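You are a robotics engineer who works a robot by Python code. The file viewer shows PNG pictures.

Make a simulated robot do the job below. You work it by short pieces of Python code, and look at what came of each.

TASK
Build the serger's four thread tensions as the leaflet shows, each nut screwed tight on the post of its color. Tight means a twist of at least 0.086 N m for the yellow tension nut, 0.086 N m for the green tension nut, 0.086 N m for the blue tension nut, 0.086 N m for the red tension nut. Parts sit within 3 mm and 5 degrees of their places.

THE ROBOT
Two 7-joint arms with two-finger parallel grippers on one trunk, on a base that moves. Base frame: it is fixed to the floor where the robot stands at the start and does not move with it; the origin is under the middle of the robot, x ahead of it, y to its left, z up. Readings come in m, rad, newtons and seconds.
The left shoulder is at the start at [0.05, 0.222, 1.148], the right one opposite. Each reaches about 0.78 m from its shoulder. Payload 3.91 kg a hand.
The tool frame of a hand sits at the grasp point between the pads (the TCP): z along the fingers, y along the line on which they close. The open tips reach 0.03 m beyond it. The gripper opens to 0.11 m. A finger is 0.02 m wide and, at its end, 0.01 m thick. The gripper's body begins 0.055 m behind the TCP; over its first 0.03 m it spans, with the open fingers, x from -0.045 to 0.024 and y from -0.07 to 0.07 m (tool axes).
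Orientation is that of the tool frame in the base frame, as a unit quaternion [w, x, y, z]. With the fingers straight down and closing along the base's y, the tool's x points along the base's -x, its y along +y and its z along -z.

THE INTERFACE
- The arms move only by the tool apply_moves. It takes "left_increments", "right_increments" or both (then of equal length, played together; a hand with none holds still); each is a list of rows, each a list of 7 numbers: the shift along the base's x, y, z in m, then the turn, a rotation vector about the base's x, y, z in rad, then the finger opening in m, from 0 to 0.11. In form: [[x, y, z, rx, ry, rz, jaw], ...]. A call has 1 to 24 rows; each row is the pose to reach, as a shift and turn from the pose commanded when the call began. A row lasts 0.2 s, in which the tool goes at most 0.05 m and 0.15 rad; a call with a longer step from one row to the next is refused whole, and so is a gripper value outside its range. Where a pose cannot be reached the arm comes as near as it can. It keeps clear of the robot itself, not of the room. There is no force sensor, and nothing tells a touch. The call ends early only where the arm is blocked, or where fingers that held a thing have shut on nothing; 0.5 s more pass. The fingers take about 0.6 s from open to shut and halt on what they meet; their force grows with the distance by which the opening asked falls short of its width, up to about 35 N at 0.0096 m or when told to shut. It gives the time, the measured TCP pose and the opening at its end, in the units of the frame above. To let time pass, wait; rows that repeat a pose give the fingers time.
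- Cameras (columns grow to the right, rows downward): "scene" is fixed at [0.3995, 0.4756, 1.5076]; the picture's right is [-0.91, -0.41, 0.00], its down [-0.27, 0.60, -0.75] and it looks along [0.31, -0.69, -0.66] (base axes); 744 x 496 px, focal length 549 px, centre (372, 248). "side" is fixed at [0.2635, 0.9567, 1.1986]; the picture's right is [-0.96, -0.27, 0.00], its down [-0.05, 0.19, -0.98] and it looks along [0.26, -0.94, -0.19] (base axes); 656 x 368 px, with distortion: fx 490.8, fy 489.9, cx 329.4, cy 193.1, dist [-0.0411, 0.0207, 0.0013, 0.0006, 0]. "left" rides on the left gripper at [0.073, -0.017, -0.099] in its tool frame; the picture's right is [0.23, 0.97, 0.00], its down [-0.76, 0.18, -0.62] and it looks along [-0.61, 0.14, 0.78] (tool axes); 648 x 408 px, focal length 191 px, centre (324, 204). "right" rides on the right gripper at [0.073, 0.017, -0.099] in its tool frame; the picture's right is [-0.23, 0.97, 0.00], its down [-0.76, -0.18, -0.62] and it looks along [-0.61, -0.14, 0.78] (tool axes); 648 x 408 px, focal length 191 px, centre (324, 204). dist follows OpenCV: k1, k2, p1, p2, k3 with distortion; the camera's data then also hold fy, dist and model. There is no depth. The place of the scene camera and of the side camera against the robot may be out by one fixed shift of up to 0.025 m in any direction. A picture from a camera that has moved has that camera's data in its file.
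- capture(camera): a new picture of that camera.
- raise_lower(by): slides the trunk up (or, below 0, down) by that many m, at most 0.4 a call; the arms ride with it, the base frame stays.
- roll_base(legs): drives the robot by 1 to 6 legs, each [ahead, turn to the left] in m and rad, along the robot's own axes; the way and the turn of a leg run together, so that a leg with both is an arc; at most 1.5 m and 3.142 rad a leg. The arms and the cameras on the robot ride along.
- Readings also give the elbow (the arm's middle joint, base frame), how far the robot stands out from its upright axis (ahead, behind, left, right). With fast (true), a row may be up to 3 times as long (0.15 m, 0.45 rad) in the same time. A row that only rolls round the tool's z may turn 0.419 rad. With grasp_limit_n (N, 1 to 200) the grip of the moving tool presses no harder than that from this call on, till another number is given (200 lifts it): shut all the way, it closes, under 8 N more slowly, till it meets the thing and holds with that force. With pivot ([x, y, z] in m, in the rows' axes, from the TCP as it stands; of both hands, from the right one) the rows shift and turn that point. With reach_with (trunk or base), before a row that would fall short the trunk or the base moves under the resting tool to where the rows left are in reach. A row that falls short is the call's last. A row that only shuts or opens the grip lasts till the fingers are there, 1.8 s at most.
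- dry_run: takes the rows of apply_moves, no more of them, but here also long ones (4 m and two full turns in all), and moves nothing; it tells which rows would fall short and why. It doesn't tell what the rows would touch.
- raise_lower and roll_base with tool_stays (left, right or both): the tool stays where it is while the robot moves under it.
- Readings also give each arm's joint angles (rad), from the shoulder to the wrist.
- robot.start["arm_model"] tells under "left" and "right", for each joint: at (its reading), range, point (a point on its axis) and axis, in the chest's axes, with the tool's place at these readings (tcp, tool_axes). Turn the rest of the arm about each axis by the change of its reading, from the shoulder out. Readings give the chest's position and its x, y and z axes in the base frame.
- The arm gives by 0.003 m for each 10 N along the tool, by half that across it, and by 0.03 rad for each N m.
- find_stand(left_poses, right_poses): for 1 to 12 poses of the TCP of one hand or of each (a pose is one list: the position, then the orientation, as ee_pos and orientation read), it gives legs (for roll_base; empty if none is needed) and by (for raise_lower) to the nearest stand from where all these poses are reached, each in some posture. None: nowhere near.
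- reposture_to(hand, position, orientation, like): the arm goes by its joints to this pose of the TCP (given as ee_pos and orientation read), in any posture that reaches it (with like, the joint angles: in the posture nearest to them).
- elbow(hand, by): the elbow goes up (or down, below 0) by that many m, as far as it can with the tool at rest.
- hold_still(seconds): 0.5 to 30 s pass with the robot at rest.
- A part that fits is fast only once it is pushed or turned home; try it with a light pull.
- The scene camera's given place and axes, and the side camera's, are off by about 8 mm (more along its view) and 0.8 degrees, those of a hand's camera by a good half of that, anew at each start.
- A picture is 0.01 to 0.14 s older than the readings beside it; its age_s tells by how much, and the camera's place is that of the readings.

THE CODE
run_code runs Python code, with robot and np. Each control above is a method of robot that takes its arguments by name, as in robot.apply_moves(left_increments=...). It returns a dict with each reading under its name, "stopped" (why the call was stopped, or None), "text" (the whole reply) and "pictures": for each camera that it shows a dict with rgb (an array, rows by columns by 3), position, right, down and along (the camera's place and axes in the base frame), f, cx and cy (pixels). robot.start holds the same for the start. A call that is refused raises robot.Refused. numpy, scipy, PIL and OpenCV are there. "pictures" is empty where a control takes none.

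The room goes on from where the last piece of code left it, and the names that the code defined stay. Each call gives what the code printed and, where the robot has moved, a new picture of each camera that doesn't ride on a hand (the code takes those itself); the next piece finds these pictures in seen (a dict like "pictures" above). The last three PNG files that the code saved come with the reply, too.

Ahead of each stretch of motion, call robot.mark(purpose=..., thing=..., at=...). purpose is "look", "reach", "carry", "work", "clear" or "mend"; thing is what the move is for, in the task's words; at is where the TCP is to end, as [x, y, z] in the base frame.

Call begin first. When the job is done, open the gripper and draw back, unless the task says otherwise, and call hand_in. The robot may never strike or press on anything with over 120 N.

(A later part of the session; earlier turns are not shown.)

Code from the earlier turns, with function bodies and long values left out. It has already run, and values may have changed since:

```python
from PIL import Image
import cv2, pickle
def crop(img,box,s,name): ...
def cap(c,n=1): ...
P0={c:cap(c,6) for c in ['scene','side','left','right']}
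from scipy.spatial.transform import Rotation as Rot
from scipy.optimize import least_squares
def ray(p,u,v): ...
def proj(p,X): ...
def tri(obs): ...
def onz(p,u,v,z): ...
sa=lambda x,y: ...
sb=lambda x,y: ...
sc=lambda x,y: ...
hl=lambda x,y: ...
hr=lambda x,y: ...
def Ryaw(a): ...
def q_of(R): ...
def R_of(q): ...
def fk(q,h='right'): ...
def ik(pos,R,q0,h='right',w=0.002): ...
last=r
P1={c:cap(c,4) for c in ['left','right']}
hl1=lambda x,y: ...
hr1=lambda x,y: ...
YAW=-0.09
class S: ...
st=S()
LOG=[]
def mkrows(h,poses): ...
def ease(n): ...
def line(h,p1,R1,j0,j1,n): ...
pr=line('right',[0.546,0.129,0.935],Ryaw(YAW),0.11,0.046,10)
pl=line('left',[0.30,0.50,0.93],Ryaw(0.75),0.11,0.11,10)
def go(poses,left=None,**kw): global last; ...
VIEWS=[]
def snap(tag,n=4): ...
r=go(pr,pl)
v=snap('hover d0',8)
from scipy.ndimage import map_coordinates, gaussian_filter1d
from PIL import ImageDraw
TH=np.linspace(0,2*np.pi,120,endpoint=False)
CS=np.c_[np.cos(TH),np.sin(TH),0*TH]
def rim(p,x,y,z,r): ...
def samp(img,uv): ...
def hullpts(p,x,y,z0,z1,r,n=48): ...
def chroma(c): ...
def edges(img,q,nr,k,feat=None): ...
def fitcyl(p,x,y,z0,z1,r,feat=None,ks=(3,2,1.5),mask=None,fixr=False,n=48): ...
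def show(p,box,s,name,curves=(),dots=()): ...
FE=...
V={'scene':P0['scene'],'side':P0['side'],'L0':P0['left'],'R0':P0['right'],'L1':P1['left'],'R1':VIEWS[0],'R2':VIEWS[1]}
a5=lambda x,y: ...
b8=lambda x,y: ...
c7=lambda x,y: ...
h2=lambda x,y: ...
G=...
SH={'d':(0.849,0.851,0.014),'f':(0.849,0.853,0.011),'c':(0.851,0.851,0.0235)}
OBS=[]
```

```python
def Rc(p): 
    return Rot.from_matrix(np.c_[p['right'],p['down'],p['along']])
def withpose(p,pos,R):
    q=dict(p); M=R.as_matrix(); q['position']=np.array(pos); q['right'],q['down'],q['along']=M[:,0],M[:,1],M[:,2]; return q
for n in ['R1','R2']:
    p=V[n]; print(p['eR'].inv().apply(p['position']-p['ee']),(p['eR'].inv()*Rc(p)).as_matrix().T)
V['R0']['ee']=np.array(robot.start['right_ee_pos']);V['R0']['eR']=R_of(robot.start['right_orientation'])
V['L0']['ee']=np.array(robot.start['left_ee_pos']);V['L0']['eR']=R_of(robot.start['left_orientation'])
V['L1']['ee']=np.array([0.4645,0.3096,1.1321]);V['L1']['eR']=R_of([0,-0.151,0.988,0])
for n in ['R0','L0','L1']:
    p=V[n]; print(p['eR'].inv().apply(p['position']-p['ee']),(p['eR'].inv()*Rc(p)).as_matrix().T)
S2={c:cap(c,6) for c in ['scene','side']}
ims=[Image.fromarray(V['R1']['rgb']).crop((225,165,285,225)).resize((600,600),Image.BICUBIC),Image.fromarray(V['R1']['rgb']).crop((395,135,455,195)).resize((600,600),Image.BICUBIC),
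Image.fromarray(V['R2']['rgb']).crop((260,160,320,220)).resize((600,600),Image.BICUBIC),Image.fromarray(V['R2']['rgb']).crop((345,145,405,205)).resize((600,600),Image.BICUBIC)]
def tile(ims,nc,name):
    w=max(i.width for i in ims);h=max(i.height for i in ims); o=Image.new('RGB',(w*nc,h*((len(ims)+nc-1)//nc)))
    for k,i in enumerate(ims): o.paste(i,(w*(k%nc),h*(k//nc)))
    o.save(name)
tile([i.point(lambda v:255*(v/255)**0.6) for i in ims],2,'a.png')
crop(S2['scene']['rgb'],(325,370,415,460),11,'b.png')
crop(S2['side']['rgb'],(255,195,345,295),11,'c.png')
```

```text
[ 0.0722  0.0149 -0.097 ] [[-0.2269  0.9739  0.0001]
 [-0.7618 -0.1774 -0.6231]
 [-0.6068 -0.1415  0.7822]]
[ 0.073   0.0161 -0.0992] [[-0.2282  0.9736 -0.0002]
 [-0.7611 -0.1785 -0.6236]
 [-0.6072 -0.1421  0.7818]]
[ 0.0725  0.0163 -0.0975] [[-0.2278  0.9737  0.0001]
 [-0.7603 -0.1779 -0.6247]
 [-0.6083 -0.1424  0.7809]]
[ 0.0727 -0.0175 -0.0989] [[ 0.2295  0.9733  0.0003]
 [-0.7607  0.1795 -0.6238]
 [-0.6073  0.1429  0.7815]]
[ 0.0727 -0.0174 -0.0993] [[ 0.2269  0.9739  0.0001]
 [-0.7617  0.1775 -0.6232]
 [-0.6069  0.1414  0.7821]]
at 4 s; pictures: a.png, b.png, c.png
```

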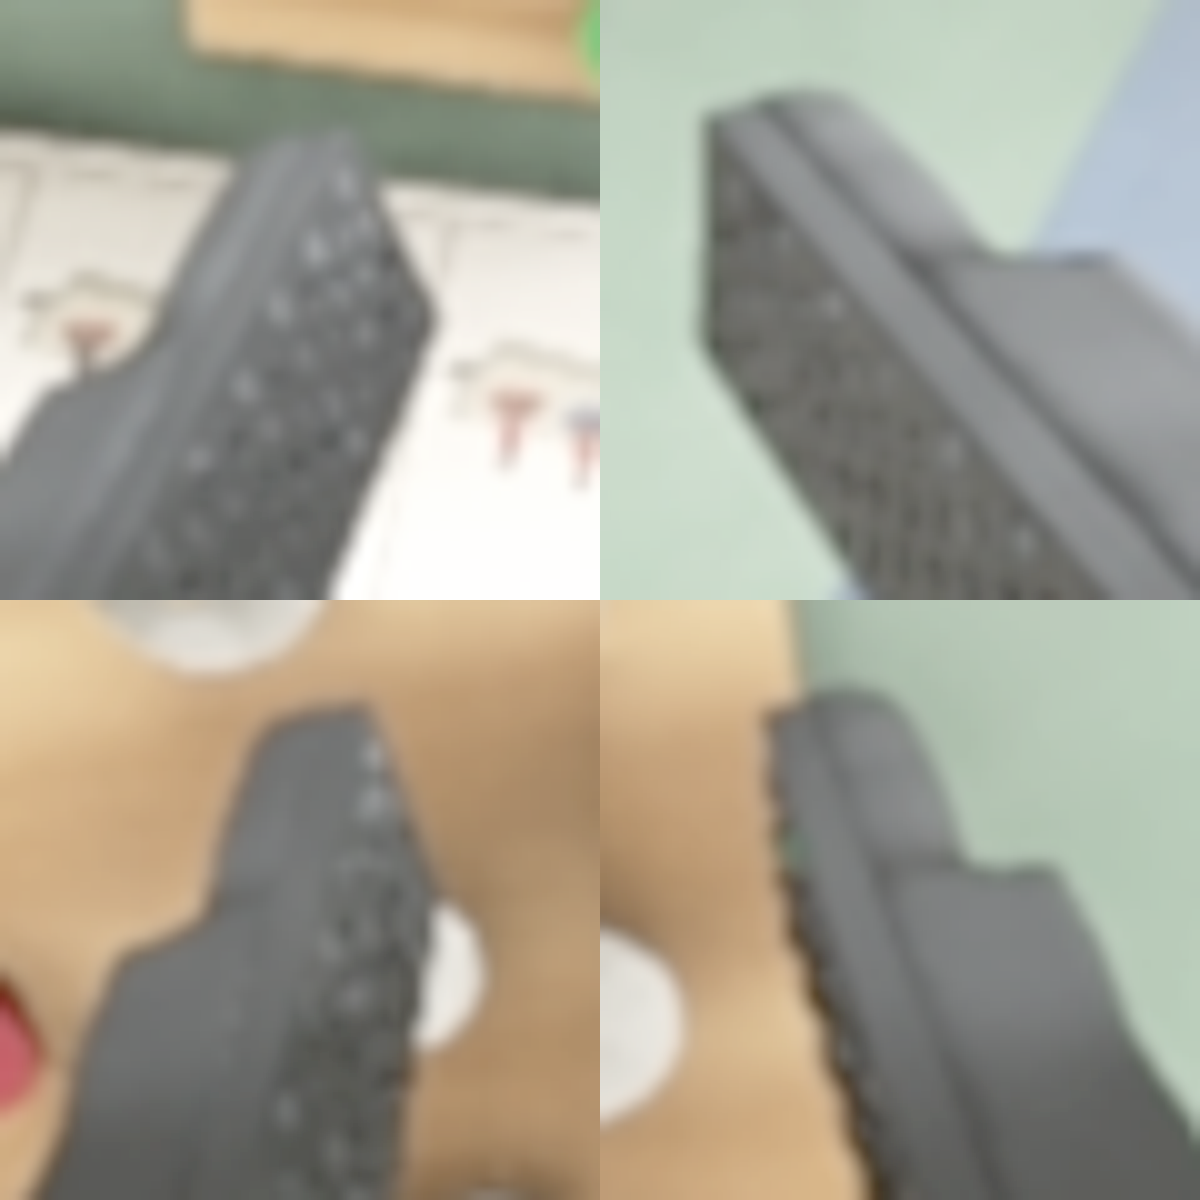

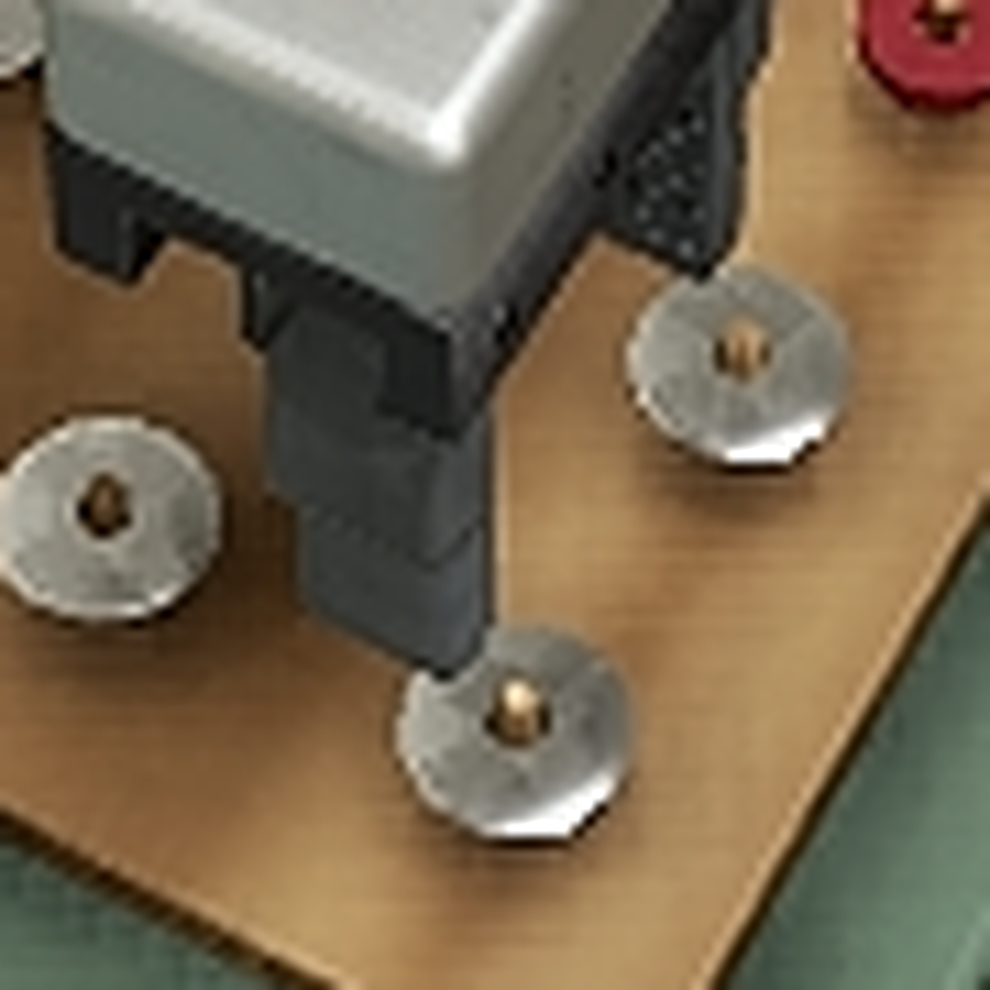

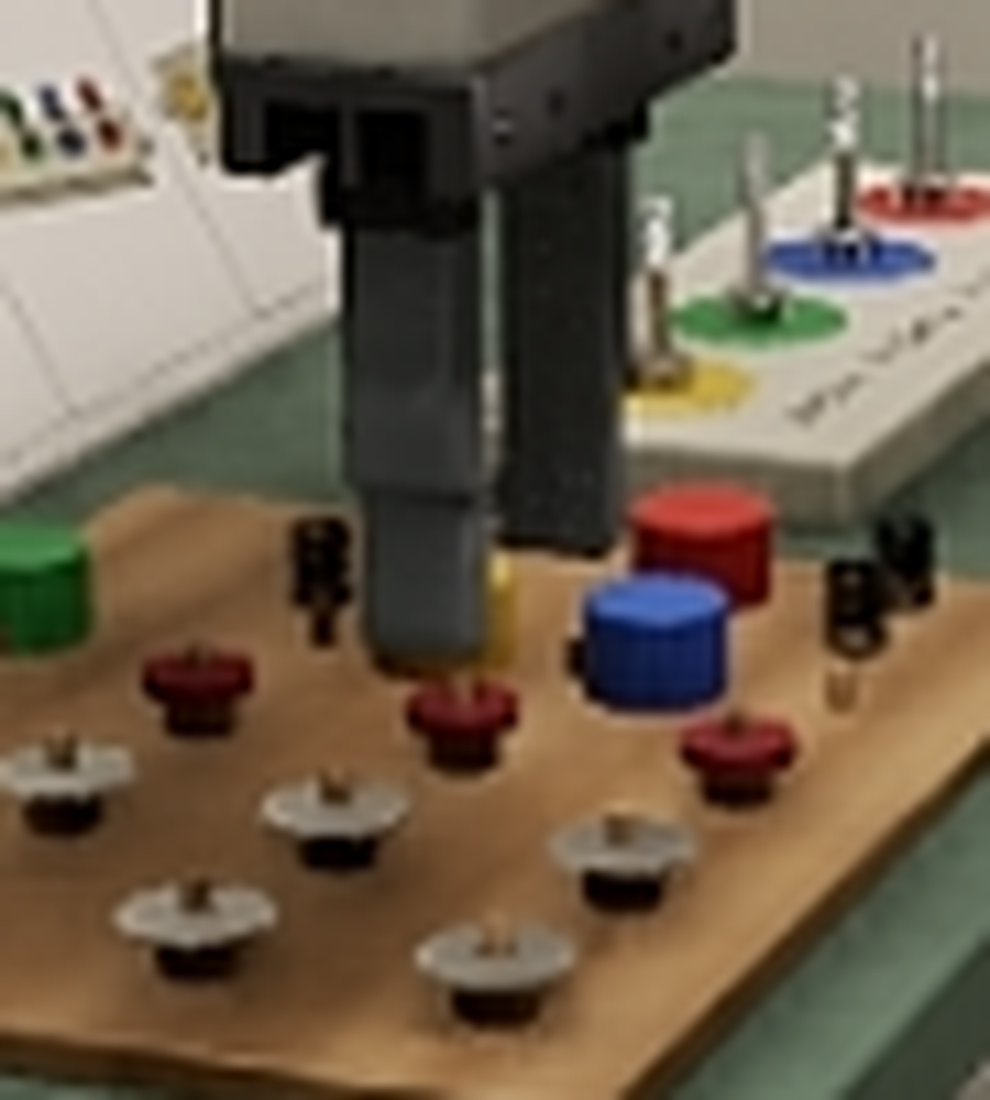

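```python
Mct=np.array([[-0.2295,0.9733,0],[-0.7607,-0.1794,-0.6238],[-0.6072,-0.1432,0.7816]]).T
Rct=Rot.from_matrix(Mct); tct=np.array([0.0727,0.0171,-0.099])
def toolpose_rep(p):
    R=Rc(p)*Rct.inv(); return p['position']-R.apply(tct),R
# side camera observations
for k,uv in dict(y=c7(875,316),g=c7(936,272),b=c7(995,234),r=c7(1049,198)).items():
    X=onz(V['side'],*uv,0.858); f=fitcyl(V['side'],X[0],X[1],0.858,0.858,0.022,FE[k],ks=(1.5,1.5)); OBS.append(('side',k,f['uv'],0.3))
e11=lambda x,y:(255+x/11,195+y/11); r4=lambda x,y:(40+x/4,30+y/4); s4=lambda x,y:(20+x/4,90+y/4)
MAN={'side':dict(d4=e11(497,957),d5=e11(196,914),c1=c7(63,664),c2=c7(838,778),c3=c7(1171,451),c4=c7(548,379),ty=c7(875,198),tg=c7(936,157),tb=c7(993,121),tr=c7(1045,93)),
'scene':dict(c1=a5(50,678),c2=a5(785,1066),c3=a5(1217,294),c4=a5(594,53),ty=b8(351,555),tg=b8(473,397),tb=b8(590,255),tr=b8(696,122)),
'L0':dict(c1=h2(566,471),c2=h2(601,340),c3=h2(316,264),ty=h2(217,385),tg=h2(143,370),tb=h2(65,353)),
'R0':dict(c2=h2(950,273),c3=h2(664,311),c4=h2(683,460)),
'R1':dict(c1=r4(1317,624),c2=r4(1479,153),c3=r4(750,15),c4=r4(817,557),ty=r4(548,403),tg=r4(387,379),tb=r4(222,355),tr=r4(50,331)),
'R2':dict(c2=s4(1351,33),c3=s4(368,297),ty=s4(399,753),tg=s4(264,773),tb=s4(139,792),tr=s4(22,810))}
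MAN['side']['d0']=MAN['side'].pop('d4');MAN['side']['d1']=MAN['side'].pop('d5');MAN['side']['d4']=e11(622,846);MAN['side']['d5']=e11(336,808)
for vn,g in MAN.items():
    for k,uv in g.items(): OBS.append((vn,k,np.array(uv),0.5))
FING=[(1,-1,0.11,259.5,178.0),(-1,-1,0.11,268.8,196.8),(1,1,0.11,405.6,146.2),(-1,1,0.11,405.1,169.3),(1,-1,0.0475,296.8,170.3),(-1,-1,0.0475,303.8,189.8),(1,1,0.0475,361.3,155.8)]
FEXT=[('scene','R2',1,-1,0.0475,388.6,395.5),('side','R2',-1,-1,0.0475,*e11(497,545)),('side','R2',1,-1,0.0475,*e11(600,558))]
def BA(verbose=True):
    global CAM,PT,HE,SOL
    vs=sorted({o[0] for o in OBS}); ks=sorted({o[1] for o in OBS if o[1][0] in 'dfcns' and len(o[1])>1})
    idx={};x0=[]
    def add(n,v): idx[n]=slice(len(x0),len(x0)+len(v)); x0.extend(v)
    for v in vs: add(v,[0]*6)
    add('heR',[0]*6);add('heL',[0]*6)
    Z0=dict(d=0.845,f=0.846,c=0.835,n=0.856,s=0.845)
    for k in ks:
        o=[o for o in OBS if o[1]==k][0]; add(k,list(onz(V[o[0]],*o[2],Z0[k[0]])[:2]))
    for k in Z0: add('z'+k,[Z0[k]])
    add('post',[0.625,-0.22,-0.005,-0.064,0.847,0.893]); add('fing',[0.01,0.03,0])
    x0=np.array(x0,float)
    def unpack(x):
        cam={};pt={}
        for v in vs:
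            R=Rc(V[v]);t=V[v]['position']; d=x[idx[v]]
            t=t+d[:3]; R=Rot.from_rotvec(d[3:])*R
            Rt=R*Rct.inv(); tt=t-Rt.apply(tct)
            if v[0] in 'RL':
                h=x[idx['he'+v[0]]]; t=t+R.apply(h[:3]); R=R*Rot.from_rotvec(h[3:])
            cam[v]=withpose(V[v],t,R); cam[v]['tt']=tt; cam[v]['Rt']=Rt
        for k in ks: pt[k]=np.r_[x[idx[k]],x[idx['z'+k[0]]]]
        a=x[idx['post']]
        for i,k in enumerate('ygbr'): pt[k]=np.r_[a[:2]+i*a[2:4],a[4]]; pt['t'+k]=np.r_[a[:2]+i*a[2:4],a[5]]
        h=x[idx['heR']]; he=withpose(V['R1'],tct+Rct.apply(h[:3]),Rct*Rot.from_rotvec(h[3:]))
        return cam,pt,he
    byv={v:[o for o in OBS if o[0]==v] for v in vs}
    def f(x):
        cam,pt,he=unpack(x); r=[]
        for v in vs:
            o=byv[v]; r.append(((proj(cam[v],np.array([pt[a[1]] for a in o]))-np.array([a[2] for a in o]))/np.array([a[3] for a in o])[:,None]).ravel())
        hx,zt,dw=x[idx['fing']]
        for sx,sy,w,u,v in FING: r.append((proj(he,[sx*hx,sy*(w/2+dw),zt])-[u,v])/0.4)
        for c,v,sx,sy,w,uu,vv in FEXT: r.append((proj(cam[c],cam[v]['tt']+cam[v]['Rt'].apply([sx*hx,sy*(w/2+dw),zt]))-[uu,vv])/0.6)
        r.append((x[idx['fing']]-[0.01,0.03,0])/[0.001,0.0005,0.0005])
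        for v in vs: r.append(x[idx[v]]/(np.r_[[0.0006]*3,[0.0015]*3] if v[0] in 'RL' else np.r_[[0.015]*3,[0.012]*3]))
        for h in ['heR','heL']: r.append(x[idx[h]]/np.r_[[0.004]*3,[0.007]*3])
        for k in Z0: r.append((x[idx['z'+k]]-Z0[k])/0.05)
        return np.concatenate(r)
    s=least_squares(f,x0,x_scale=1e-3,loss='soft_l1',f_scale=2)
    CAM,PT,HE=unpack(s.x); sd=np.sqrt(np.diag(np.linalg.inv(s.jac.T@s.jac))); SOL={k:s.x[i] for k,i in idx.items()}
    print('rms',np.sqrt(np.mean(s.fun**2)))
    for k,i in idx.items():
        if verbose or k in('heR','post','fing','zd','zf','zc'): print(k,s.x[i],'+-',np.round(sd[i]*1000,1))
    for v in vs:
        o=byv[v]; e=proj(CAM[v],np.array([PT[a[1]] for a in o]))-np.array([a[2] for a in o])
        print(v,'rms px',np.round(np.sqrt((e**2).mean()),2),[(a[1],np.round(b,1).tolist()) for a,b in zip(o,e) if np.linalg.norm(b)>2.5*a[3]], CAM[v]['tt'] if v[0]=='R' else '')
    hx,zt,dw=SOL['fing']; print([np.round(proj(HE,[sx*hx,sy*(w/2+dw),zt])-[u,v],1).tolist() for sx,sy,w,u,v in FING]); print('cam in tool',HE['position'])
BA()
```

```text
rms 0.5382663647864825
L0 [-0.0001  0.      0.0001  0.0003  0.0001 -0.0005] +- [0.5 0.5 0.6 1.3 1.3 1.3]
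L1 [ 0.0001 -0.     -0.0002  0.0002 -0.0003  0.0005] +- [0.5 0.5 0.6 1.3 1.3 1.3]
R0 [ 0.0003 -0.0001 -0.      0.0001 -0.0004 -0.0001] +- [0.6 0.5 0.5 1.2 1.2 1.2]
R1 [-0.0003  0.0003  0.0003 -0.0002  0.0005 -0.0017] +- [0.5 0.5 0.5 1.1 1.3 1.1]
R2 [-0.     -0.0002 -0.0001 -0.0002 -0.0001  0.0014] +- [0.5 0.5 0.5 1.1 1.3 1.1]
scene [-0.0112  0.0031 -0.012  -0.0043 -0.0031 -0.0002] +- [2.  1.5 2.6 2.1 2.6 2.2]
side [-0.0058  0.0043 -0.0104  0.0036 -0.0011 -0.0014] +- [3.4 4.3 3.3 2.1 3.9 2.5]
heR [-0.0039  0.0017 -0.0018  0.0021 -0.0095  0.0016] +- [0.3 0.5 0.9 2.  1.9 1.7]
heL [-0.002  -0.0028  0.0062 -0.0076  0.0053  0.0067] +- [1.  1.4 1.4 2.6 2.5 2.2]
c1 [0.7539 0.1461] +- [1.3 1. ]
c2 [0.5177 0.165 ] +- [0.8 0.7]
c3 [ 0.4932 -0.1309] +- [0.9 1. ]
c4 [ 0.7293 -0.1513] +- [1.4 1.2]
d0 [0.5475 0.1295] +- [0.7 0.5]
d1 [0.6051 0.1246] +- [0.8 0.6]
d2 [0.6624 0.1197] +- [0.9 0.6]
d3 [0.72  0.115] +- [1.1 0.7]
d4 [0.5427 0.0722] +- [0.7 0.5]
d5 [0.6003 0.0673] +- [0.8 0.6]
d6 [0.6576 0.0623] +- [0.9 0.6]
d7 [0.7151 0.0574] +- [1.  0.7]
f0 [0.5379 0.0143] +- [0.7 0.6]
f1 [0.5956 0.0094] +- [0.8 0.6]
f2 [0.6529 0.0046] +- [0.9 0.6]
f3 [ 0.7105 -0.0002] +- [1.  0.7]
zd [0.8402] +- [1.1]
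zf [0.8412] +- [1.1]
zc [0.8288] +- [1.2]
zn [0.856] +- [50.]
zs [0.845] +- [50.]
post [ 0.6297 -0.2303 -0.0055 -0.0651  0.8389  0.8849] +- [1.1 1.  0.2 0.3 1.3 1.2]
fing [0.0094 0.0299 0.0011] +- [0.1 0.5 0.3]
L0 rms px 0.3 [('c2', [-0.2, 1.3])] 
L1 rms px 0.06 [] 
R0 rms px 0.38 [] [ 0.3874 -0.1156  1.1229]
R1 rms px 0.17 [] [0.5799 0.0315 1.1237]
R2 rms px 0.16 [] [0.547  0.1282 0.9351]
scene rms px 0.2 [] 
side rms px 0.22 [] 
[[-0.1, 0.3], [0.3, -0.0], [-0.0, 0.0], [-0.0, 0.1], [-0.1, -0.2], [0.2, -0.1], [-0.1, 0.1]]
cam in tool [ 0.0733  0.0133 -0.1015]
at 4 s; pictures: none, as the robot has not moved
```

```python
RW=Ryaw(YAW)
tg=[0.5468,0.1300,0.8662]
robot.mark(purpose='reach',thing='first tension disc',at=tg)
r=go(line('right',tg,RW,0.046,0.038,5))
v=snap('at d0',6); V['R3']=v
S3={c:cap(c,4) for c in ['scene','side']}
crop(v['rgb'],(0,0,648,408),2,'a.png')
tile([Image.fromarray(v['rgb']).crop((290,130,380,220)).resize((630,630),Image.BICUBIC),Image.fromarray(S3['side']['rgb']).crop((265,240,335,310)).resize((630,630),Image.BICUBIC)],2,'b.png')
print(toolpose_rep(v)[0])
```

```text
t 5.7 cmd [0.5468 0.13   0.8662] err mm [ 0.  -0.6 -1.1] rot [0.    0.004 0.002] w 0.0375 q [1.497, 0.295, -1.792, 1.751, -1.681, 1.344, -1.276] chest z 1.1485 
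[0.5476 0.1294 0.8646]
at 6 s; pictures: scene, side, a.png, b.png
```

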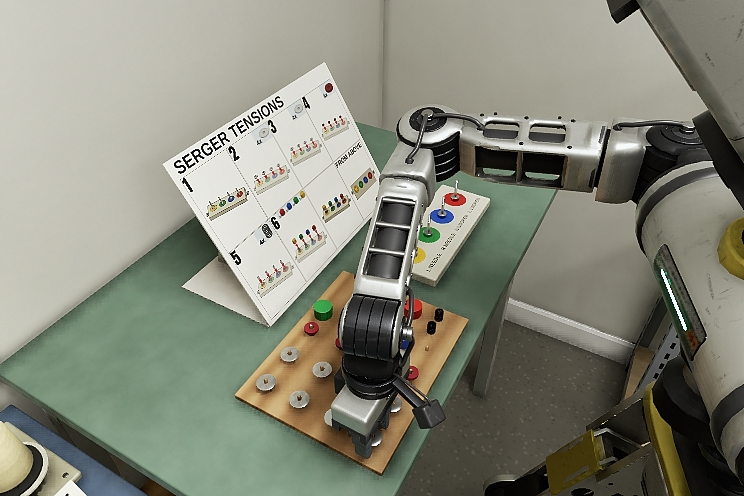

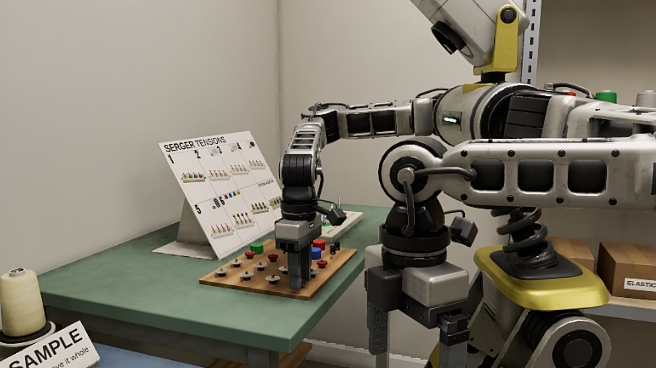

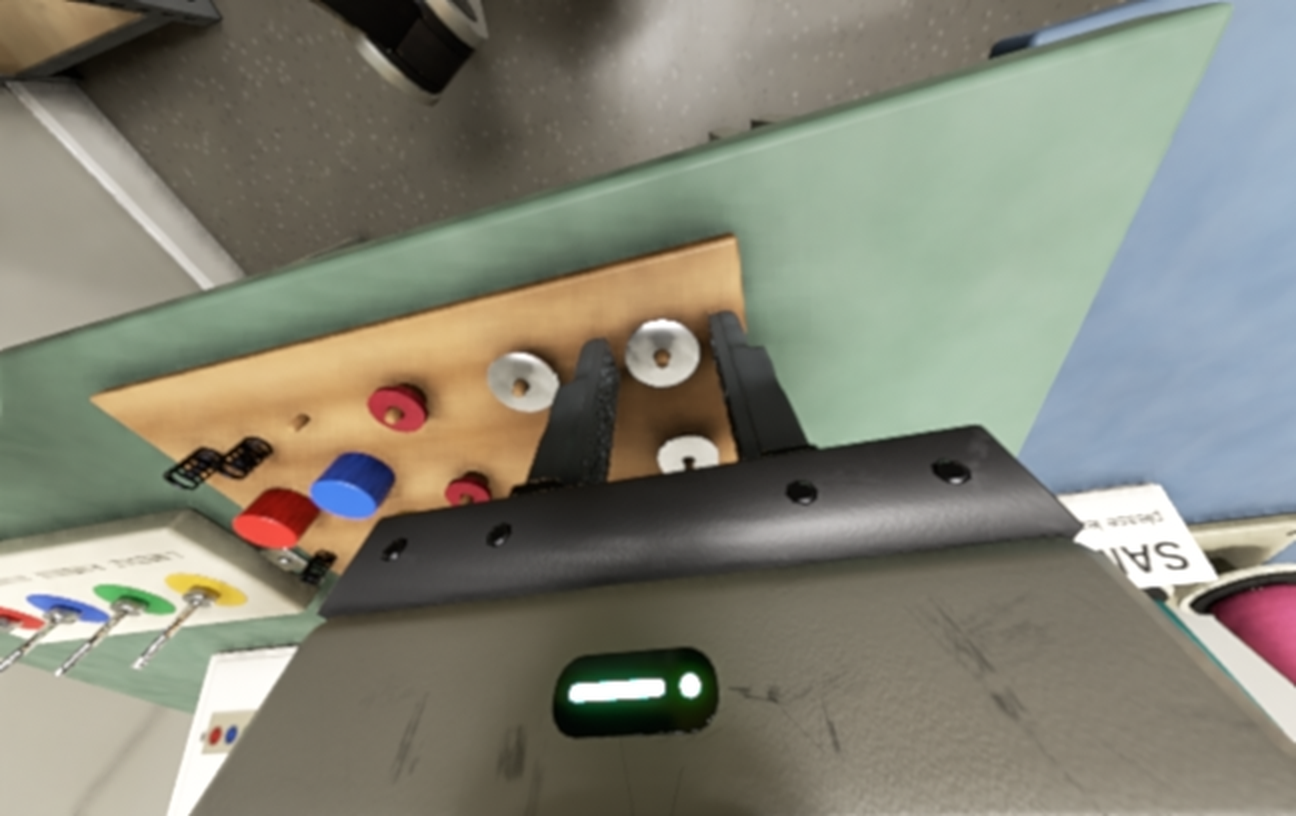

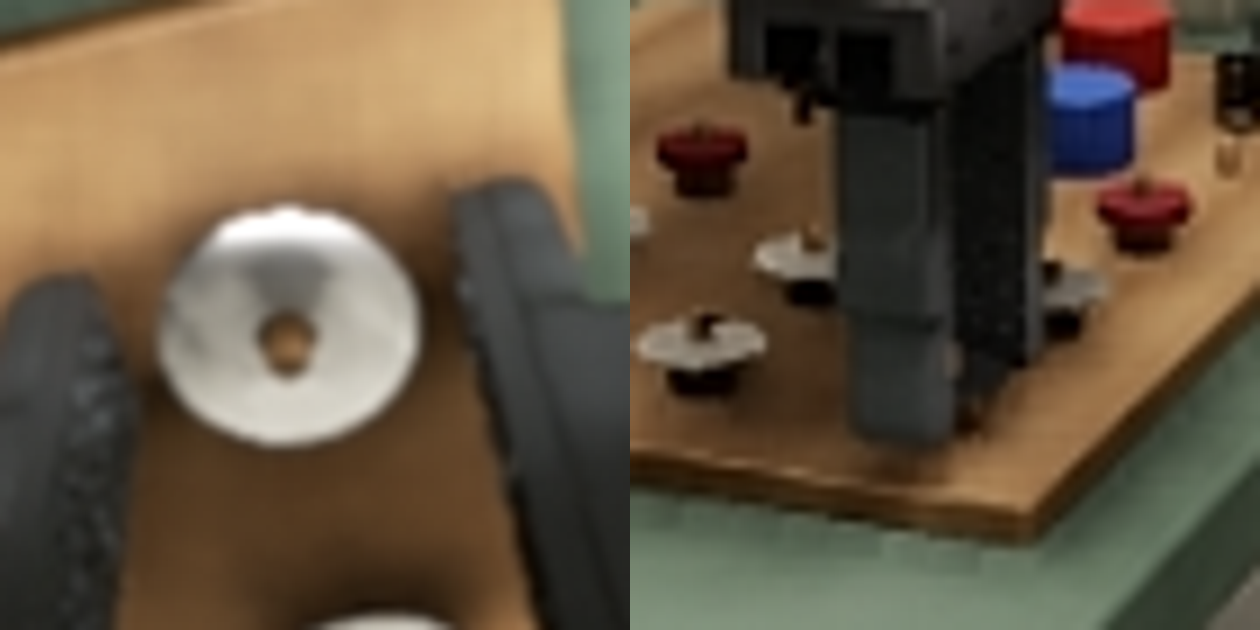

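```python
def calcam(v):
    h=SOL['heR'];R=Rc(v); c=withpose(v,v['position']+R.apply(h[:3]),R*Rot.from_rotvec(h[3:])); c['tt'],c['Rt']=toolpose_rep(v); return c
def shape(k):
    if len(k)==1: return PT[k][2],PT[k][2],0.0225
    z=PT[k][2]
    return {'d':(z-0.001,z+0.001,0.014),'f':(z-0.002,z+0.002,0.0108),'n':(z-0.010,z+0.010,0.015)}[k[0]]
def featof(k): return FE[k[1]] if k[0]=='n' else FE[k[0]]
def addview(vn,keys,cam=None,sig=0.2):
    global OBS
    c=cam or (CAM[vn] if vn in CAM else calcam(V[vn])); OBS=[o for o in OBS if not(o[0]==vn and o[1] in keys)]; cv=[];dt=[]
    for k in keys:
        f=fitcyl(c,*PT[k][:2],*shape(k),featof(k),ks=(2.5,1.5,1.5)); OBS.append((vn,k,f['uv'],sig)); cv.append(f['q']);dt.append(f['e'])
        print(vn,k,np.round((f['X']-PT[k])[:2]*1000,2),round(f['r']*1000,2),round(f['rms'],2))
    return cv,dt
# nuts
NZ=0.8288+0.0105
for k,uv in dict(ng=a5(490,250),ny=a5(757,326),nb=a5(894,387),nr=a5(940,245)).items(): PT[k]=onz(CAM['scene'],*uv,NZ)
nz=lambda c:c/(c.sum(-1,keepdims=True)+20)*400
FN={'g':lambda c:nz(c)[...,1]-nz(c)[...,0],'b':lambda c:nz(c)[...,2]-nz(c)[...,0],'r':lambda c:nz(c)[...,0]-2*nz(c)[...,1],'y':lambda c:nz(c)[...,1]-nz(c)[...,2]}
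def featof(k): return FN[k[1]] if k[0]=='n' else FE[k[0]]
cv,dt=addview('scene',['ng','ny','nb','nr'],sig=0.3); show(V['scene'],(300,275,460,360),7,'b.png',cv,dt)
addview('L1',['ng','ny','nb'],sig=0.3); addview('R1',['ng','ny','nb','nr'],sig=0.3); addview('R2',['ny','nb','nr'],sig=0.3);addview('side',['ny','nb'],sig=0.3)
cv,dt=addview('R3',['d0','d4','f0','y','g','b']); c2,d2=addview('R3',['nb','nr'],sig=0.3)
show(V['R3'],(0,100,390,350),4,'a.png',cv+c2,dt+d2)
OBS+= [('R3','ty',np.array(h2(139,665)),0.5),('R3','tg',np.array(h2(62,671)),0.5),('R3','c2',np.array(h2(737,236)),0.5),('R3','c3',np.array(h2(88,401)),0.5)]
BA()
print(CAM['R3']['Rt'].inv().apply(PT['d0']-CAM['R3']['tt']))
```

```text
scene ng [-0.35  0.11] 13.54 0.35
scene ny [-0.06 -0.1 ] 15.02 0.59
scene nb [-0.09  0.1 ] 13.81 0.22
scene nr [ 0.31 -0.33] 14.07 0.21
L1 ng [ 0.14 -0.04] 13.75 0.39
L1 ny [0.08 0.04] 14.87 0.54
L1 nb [0.23 0.45] 14.12 0.32
R1 ng [1.25 0.01] 12.65 0.41
R1 ny [0.96 0.4 ] 15.36 0.49
R1 nb [0.79 0.03] 14.16 0.27
R1 nr [ 0.78 -0.59] 13.61 0.29
R2 ny [ 0.11 -0.07] 13.77 0.4
R2 nb [ 0.55 -0.52] 13.38 0.49
R2 nr [ 0.91 -1.61] 13.31 0.29
side ny [ 0.05 -1.41] 14.25 0.27
side nb [ 1.44 -4.84] 13.89 0.33
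R3 d0 [0.31 0.1 ] 14.6 0.23
R3 d4 [0.1  1.04] 14.21 0.21
R3 f0 [-0.41  1.98] 10.4 0.41
R3 y [-1.99  6.13] 22.2 0.18
R3 g [-2.21  8.16] 22.2 0.2
R3 b [-2.64 10.4 ] 21.92 0.26
R3 nb [0.24 1.27] 13.72 0.49
R3 nr [0.49 0.63] 13.79 0.32
rms 0.6072287325518863
L0 [-0.0001 -0.      0.      0.0004  0.0001 -0.0007] +- [0.5 0.5 0.6 1.3 1.3 1.3]
L1 [ 0.0001  0.     -0.0002  0.     -0.0003  0.0006] +- [0.5 0.5 0.6 1.3 1.3 1.3]
R0 [ 0.0002 -0.0002  0.      0.0003 -0.0001 -0.0005] +- [0.5 0.5 0.5 1.2 1.2 1.1]
R1 [-0.0002  0.0003  0.0002 -0.      0.0005 -0.0018] +- [0.5 0.5 0.5 1.1 1.2 1. ]
R2 [ 0.0004 -0.0003 -0.0005  0.0009 -0.0001  0.0014] +- [0.4 0.4 0.5 1.  1.3 1. ]
R3 [-0.0003  0.0001  0.0005 -0.0019 -0.0003  0.0005] +- [0.4 0.4 0.5 1.2 1.4 1. ]
scene [-0.0113  0.004  -0.0118 -0.0047 -0.0036 -0.0004] +- [1.9 1.3 2.4 2.  2.5 2.1]
side [-0.0055  0.0051 -0.0109  0.0038 -0.0022 -0.0018] +- [3.3 4.  3.1 2.  3.9 2.4]
heR [-0.0038  0.0016 -0.0019  0.0012 -0.0104  0.0012] +- [0.3 0.4 0.9 1.8 1.7 1.7]
heL [-0.0015 -0.0023  0.0066 -0.007   0.0043  0.0069] +- [1.  1.3 1.4 2.5 2.4 2.1]
c1 [0.7546 0.146 ] +- [1.2 0.9]
c2 [0.518  0.1653] +- [0.6 0.5]
c3 [ 0.4938 -0.1313] +- [0.8 0.9]
c4 [ 0.73   -0.1519] +- [1.3 1.1]
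d0 [0.548  0.1295] +- [0.6 0.4]
d1 [0.6056 0.1246] +- [0.7 0.5]
d2 [0.6629 0.1197] +- [0.8 0.5]
d3 [0.7207 0.1149] +- [0.9 0.6]
d4 [0.5431 0.0722] +- [0.6 0.4]
d5 [0.6008 0.0673] +- [0.7 0.5]
d6 [0.6582 0.0622] +- [0.8 0.5]
d7 [0.7158 0.0572] +- [0.9 0.6]
f0 [0.5382 0.0142] +- [0.6 0.5]
f1 [0.5961 0.0092] +- [0.7 0.5]
f2 [0.6536 0.0044] +- [0.8 0.6]
f3 [ 0.7113 -0.0005] +- [0.9 0.6]
nb [ 0.5725 -0.0433] +- [0.7 0.6]
ng [ 0.7131 -0.0427] +- [1.  0.7]
nr [ 0.5814 -0.1057] +- [0.8 0.8]
ny [ 0.6209 -0.0485] +- [0.8 0.6]
zd [0.8397] +- [1.]
zf [0.8406] +- [1.]
zc [0.8283] +- [1.1]
zn [0.8399] +- [1.1]
zs [0.845] +- [50.]
post [ 0.6303 -0.2311 -0.0056 -0.0653  0.8382  0.8839] +- [1.  0.9 0.2 0.2 1.1 1.1]
fing [0.0094 0.0299 0.0011] +- [0.1 0.5 0.3]
L0 rms px 0.29 [] 
L1 rms px 0.1 [] 
R0 rms px 0.43 [('c3', [-0.1, 1.4])] [ 0.3873 -0.1156  1.123 ]
R1 rms px 0.2 [] [0.5801 0.0315 1.1236]
R2 rms px 0.13 [] [0.5474 0.1282 0.9347]
R3 rms px 0.41 [('tg', [-1.3, 1.1])] [0.5473 0.1294 0.8651]
scene rms px 0.22 [] 
side rms px 0.23 [] 
[[-0.1, 0.2], [0.3, -0.1], [-0.0, 0.0], [-0.0, 0.1], [-0.1, -0.2], [0.2, -0.1], [-0.1, 0.1]]
cam in tool [ 0.0735  0.0134 -0.1015]
[-0.0008  0.0002  0.0254]
at 6 s; pictures: b.png, a.png
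```

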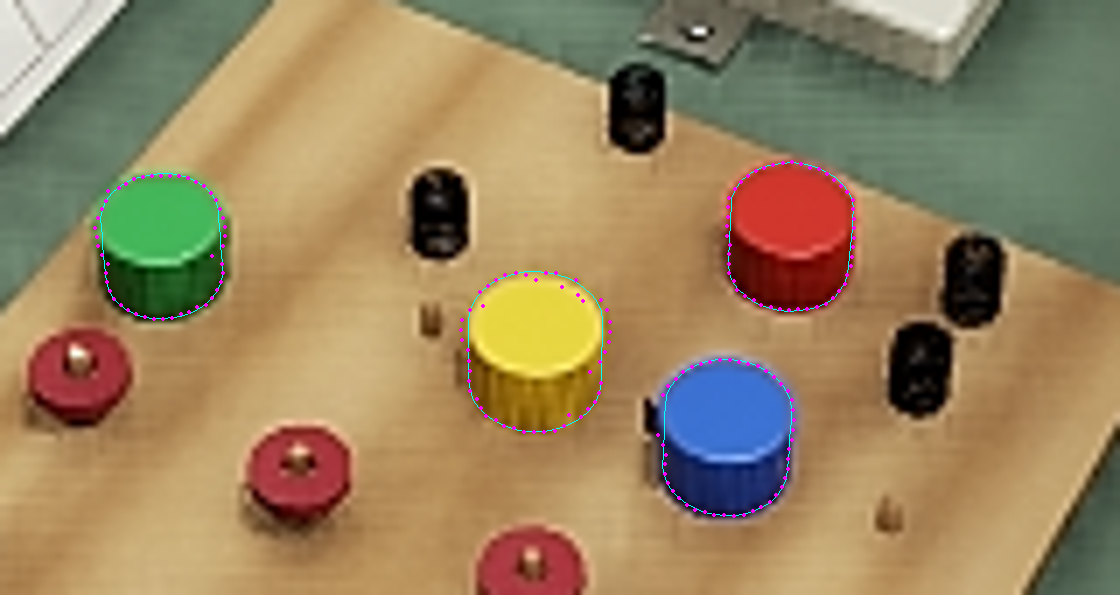

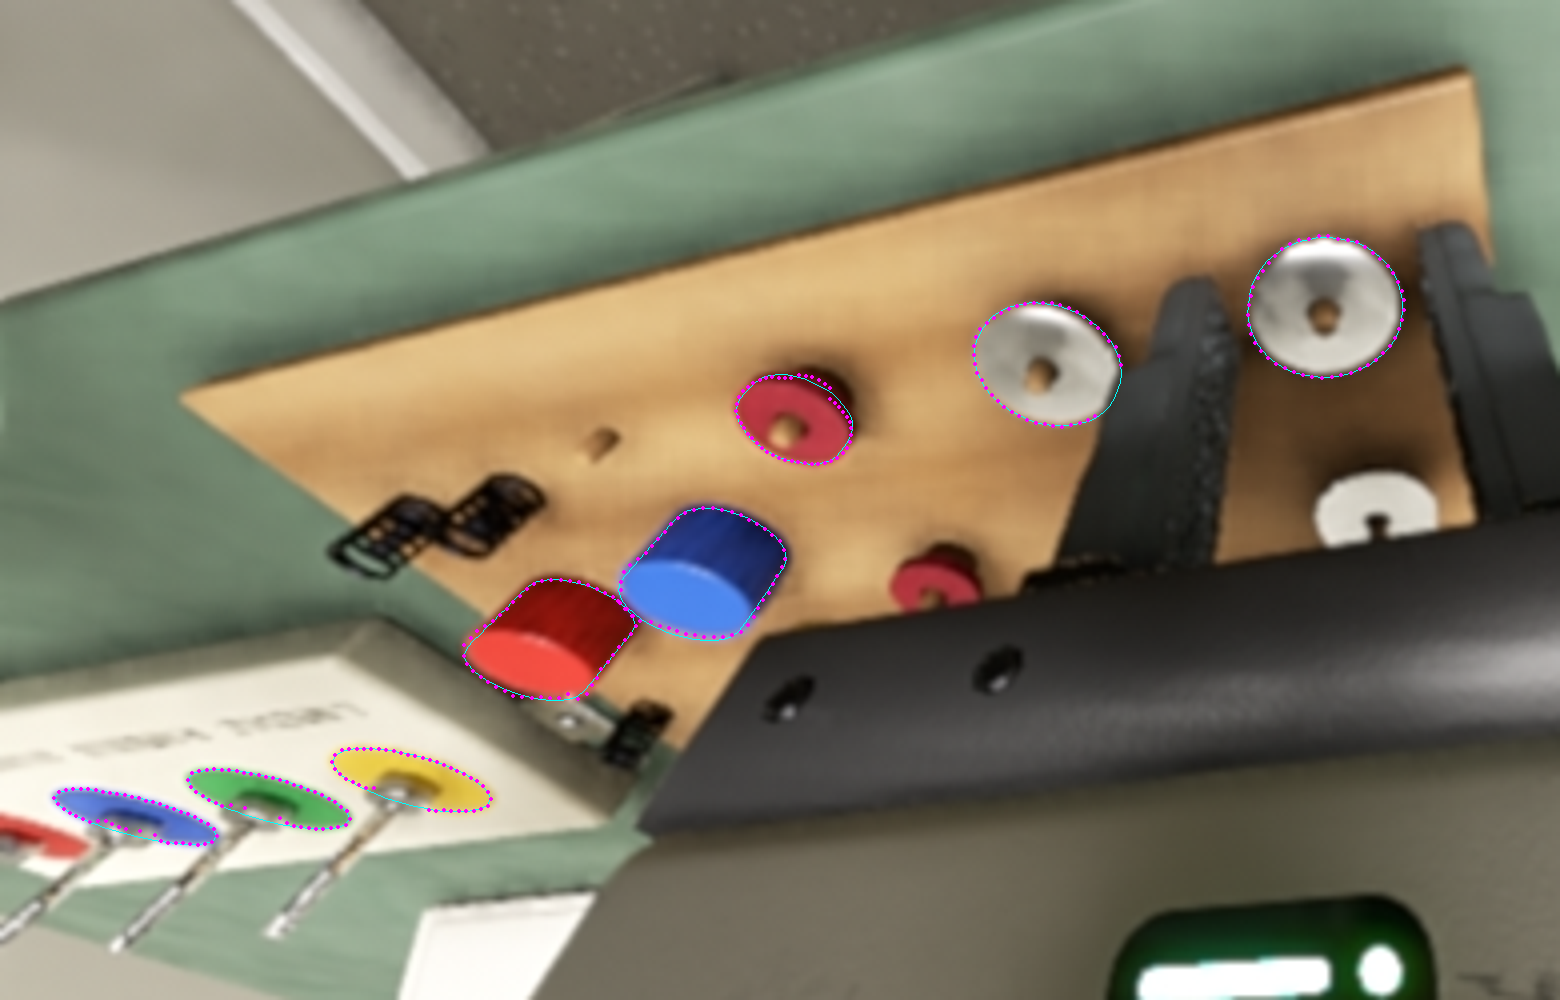

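```python
def hold(j): return [(st.p['right'].copy(),st.R['right'],j)]
r=go(hold(0.0),grasp_limit_n=15)
v=snap('grip d0',6)
f=fitcyl(HE,0,0,0.0244,0.0264,0.014,FE['d']); print(f['X'],f['r'],f['rms'])
f0=fitcyl({**HE,'rgb':V['R3']['rgb']},0,0,0.0244,0.0264,0.014,lambda c:c[...,2]); print(f0['X'],f0['r'],f0['rms'])
f=fitcyl({**HE,'rgb':v['rgb']},0,0,0.0244,0.0264,0.014,lambda c:c[...,2]); print(f['X'],f['r'],f['rms'])
show(v,(290,130,380,220),10,'a.png',[f['q']],[f['e']])
print(toolpose_rep(v)[0])
```

```text
t 6.8 cmd [0.5468 0.13   0.8662] err mm [ 0.1 -0.7 -1. ] rot [0.    0.004 0.002] w 0.0275 q [1.497, 0.295, -1.792, 1.752, -1.681, 1.344, -1.276] chest z 1.1485 
[-0.0013 -0.0012  0.0254] 0.014719855156061131 0.6448545847233407
[-0.0007  0.      0.0254] 0.01402594349539688 0.16184881802416312
[-0.0005  0.0001  0.0254] 0.013977663729777583 0.18155972424899328
[0.5478 0.1293 0.8647]
at 7 s; pictures: scene, side, a.png
```

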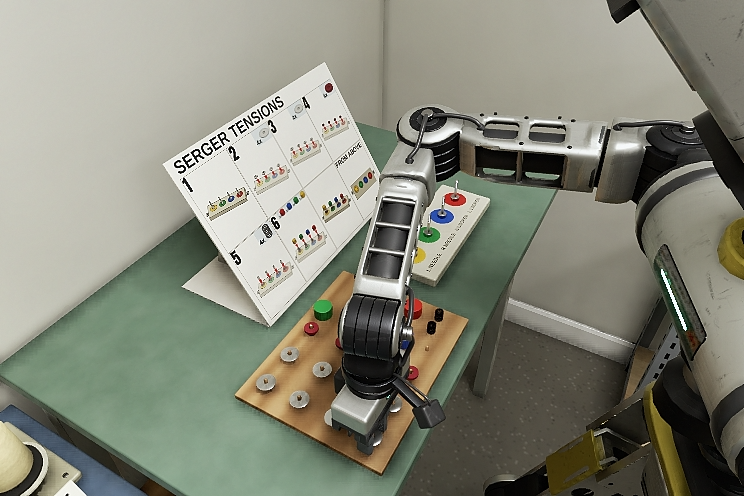

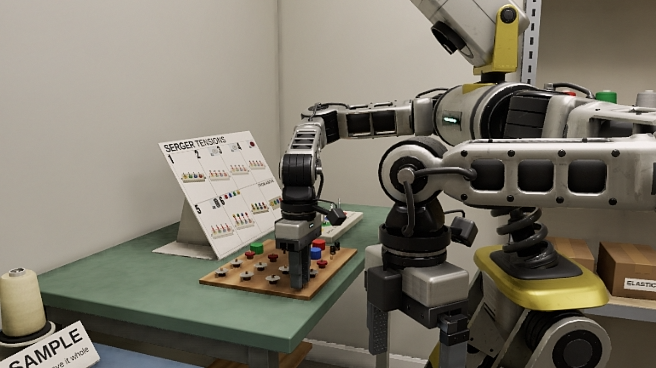

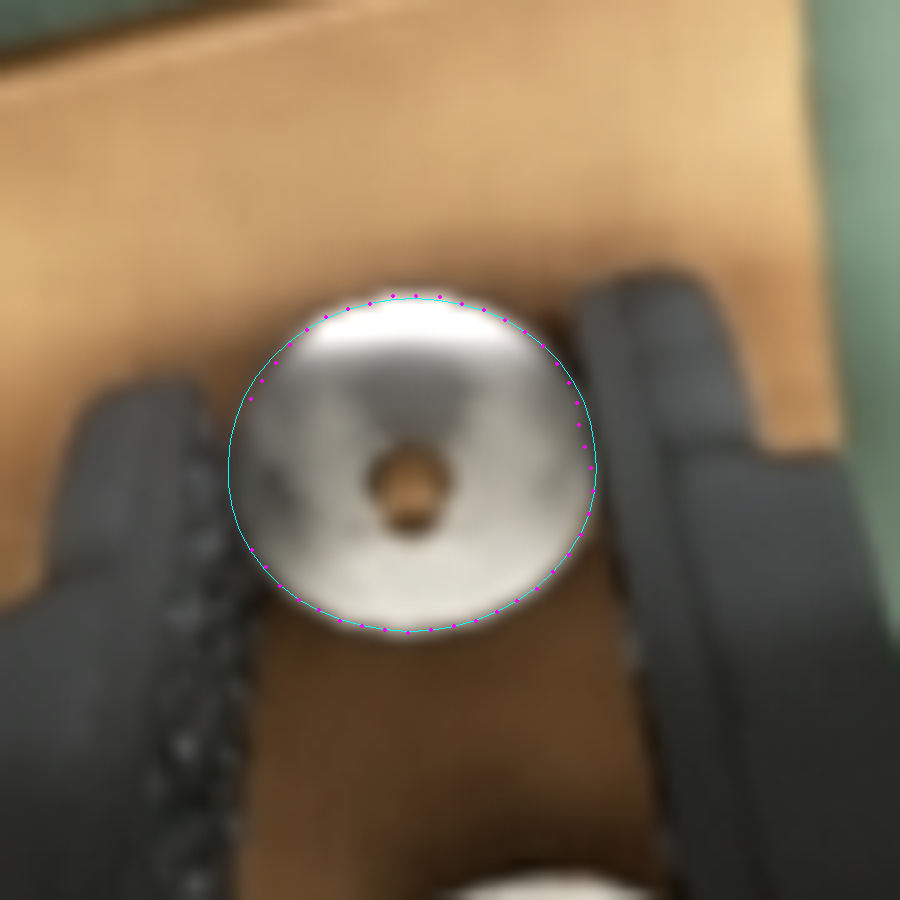

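```python
def arc(p1,zc,up=0.012,dn=0.008,R1=None,j0=None,j1=None,jspan=(0.2,0.8),vmax=0.047,acc=0.011,v0=0.004,v1=0.002,p0=None):
    """rise straight by up, sweep over at height zc, come straight down the last dn"""
    p0=st.p['right'] if p0 is None else np.array(p0); p1=np.array(p1,float); R0_=st.R['right']; R1=R0_ if R1 is None else R1
    j0=st.j if j0 is None else j0; j1=j0 if j1 is None else j1
    a=p0+[0,0,up]; b=p1+[0,0,dn]; zc=max(zc,a[2]+1e-3,b[2]+1e-3); A=np.r_[a[:2],zc]; B=np.r_[b[:2],zc]; L=np.linalg.norm(B-A); u=(B-A)/L
    ka=min(0.55*L,max(0.04,2.5*(zc-a[2]))); kb=min(0.45*L,max(0.04,2.5*(zc-b[2])))
    t=np.linspace(0,1,60)[:,None]; bez=lambda x,y,z:(1-t)**2*x+2*t*(1-t)*y+t*t*z
    pts=np.vstack([p0+(a-p0)*t,bez(a,A,A+u*ka),bez(B-u*kb,B,b),b+(p1-b)*t])
    s=np.r_[0,np.cumsum(np.linalg.norm(np.diff(pts,axis=0),axis=1))]
    rv=(R1*R0_.inv()).as_rotvec()
    for n in range(3,25):
        i=np.arange(n); vv=np.minimum(np.minimum(v0+acc*np.maximum(i-0.4,0),v1+acc*np.maximum(n-1-i-0.55,0)),vmax)
        if vv.sum()<s[-1]: continue
        ss=np.cumsum(vv)*s[-1]/vv.sum()
        i0=np.searchsorted(ss,up); i1=min(np.searchsorted(ss,s[-1]-dn),n-1); fr=np.clip((i-i0+1)/max(i1-i0+1,1),0,1); fr=0.5*fr+0.5*fr*fr*(3-2*fr)
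        if np.diff(np.r_[0,fr]).max()*np.linalg.norm(rv)<0.145: break
    P=np.c_[[np.interp(ss,s,pts[:,k]) for k in range(3)]].T
    fj=np.clip((fr-jspan[0])/(jspan[1]-jspan[0]),0,1)
    return [(P[k],Rot.from_rotvec(rv*fr[k])*R0_,j0+(j1-j0)*fj[k]) for k in range(n)]
tg=np.r_[PT['ty'][:2]-[0.001,0],PT['ty'][2]+0.0254+0.007]
pa=arc(tg,0.94)
print(len(pa),np.array([p[0] for p in pa]))
print(robot.dry_run(right_increments=mkrows('right',pa))['text'])
robot.mark(purpose='carry',thing='first tension disc to the yellow post',at=list(tg))
r=go(pa)
v=snap('hover y',8); V['R4']=v
print(toolpose_rep(v)[0])
S4={c:cap(c,4) for c in ['scene','side']}
crop(v['rgb'],(0,0,648,408),2,'a.png')
crop(v['rgb'],(285,115,385,215),10,'b.png')
tile([Image.fromarray(S4['scene']['rgb']).crop((380,200,450,270)).resize((630,630),Image.BICUBIC),Image.fromarray(S4['side']['rgb']).crop((290,190,340,240)).resize((630,630),Image.BICUBIC)],2,'c.png')
```

```text
15 [[ 0.5468  0.13    0.87  ]
 [ 0.5468  0.13    0.8802]
 [ 0.5481  0.1243  0.8998]
 [ 0.5533  0.1017  0.9202]
 [ 0.5621  0.0631  0.9331]
 [ 0.572   0.0195  0.9387]
 [ 0.5821 -0.0244  0.94  ]
 [ 0.5921 -0.0683  0.94  ]
 [ 0.6022 -0.1122  0.94  ]
 [ 0.6122 -0.1561  0.94  ]
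 [ 0.6207 -0.1935  0.94  ]
 [ 0.6268 -0.2202  0.9365]
 [ 0.6293 -0.2311  0.9249]
 [ 0.6293 -0.2311  0.9183]
 [ 0.6293 -0.2311  0.9163]]
every row is in reach
t 10.8 cmd [ 0.6293 -0.2311  0.9163] err mm [-0.1 -1.8 -1.4] rot [0.    0.004 0.002] w 0.0271 q [1.632, 1.461, -1.777, 2.011, -1.623, 1.438, -2.197] chest z 1.1451 
[ 0.6288 -0.2328  0.913 ]
at 11 s; pictures: scene, side, a.png, b.png, c.png
```

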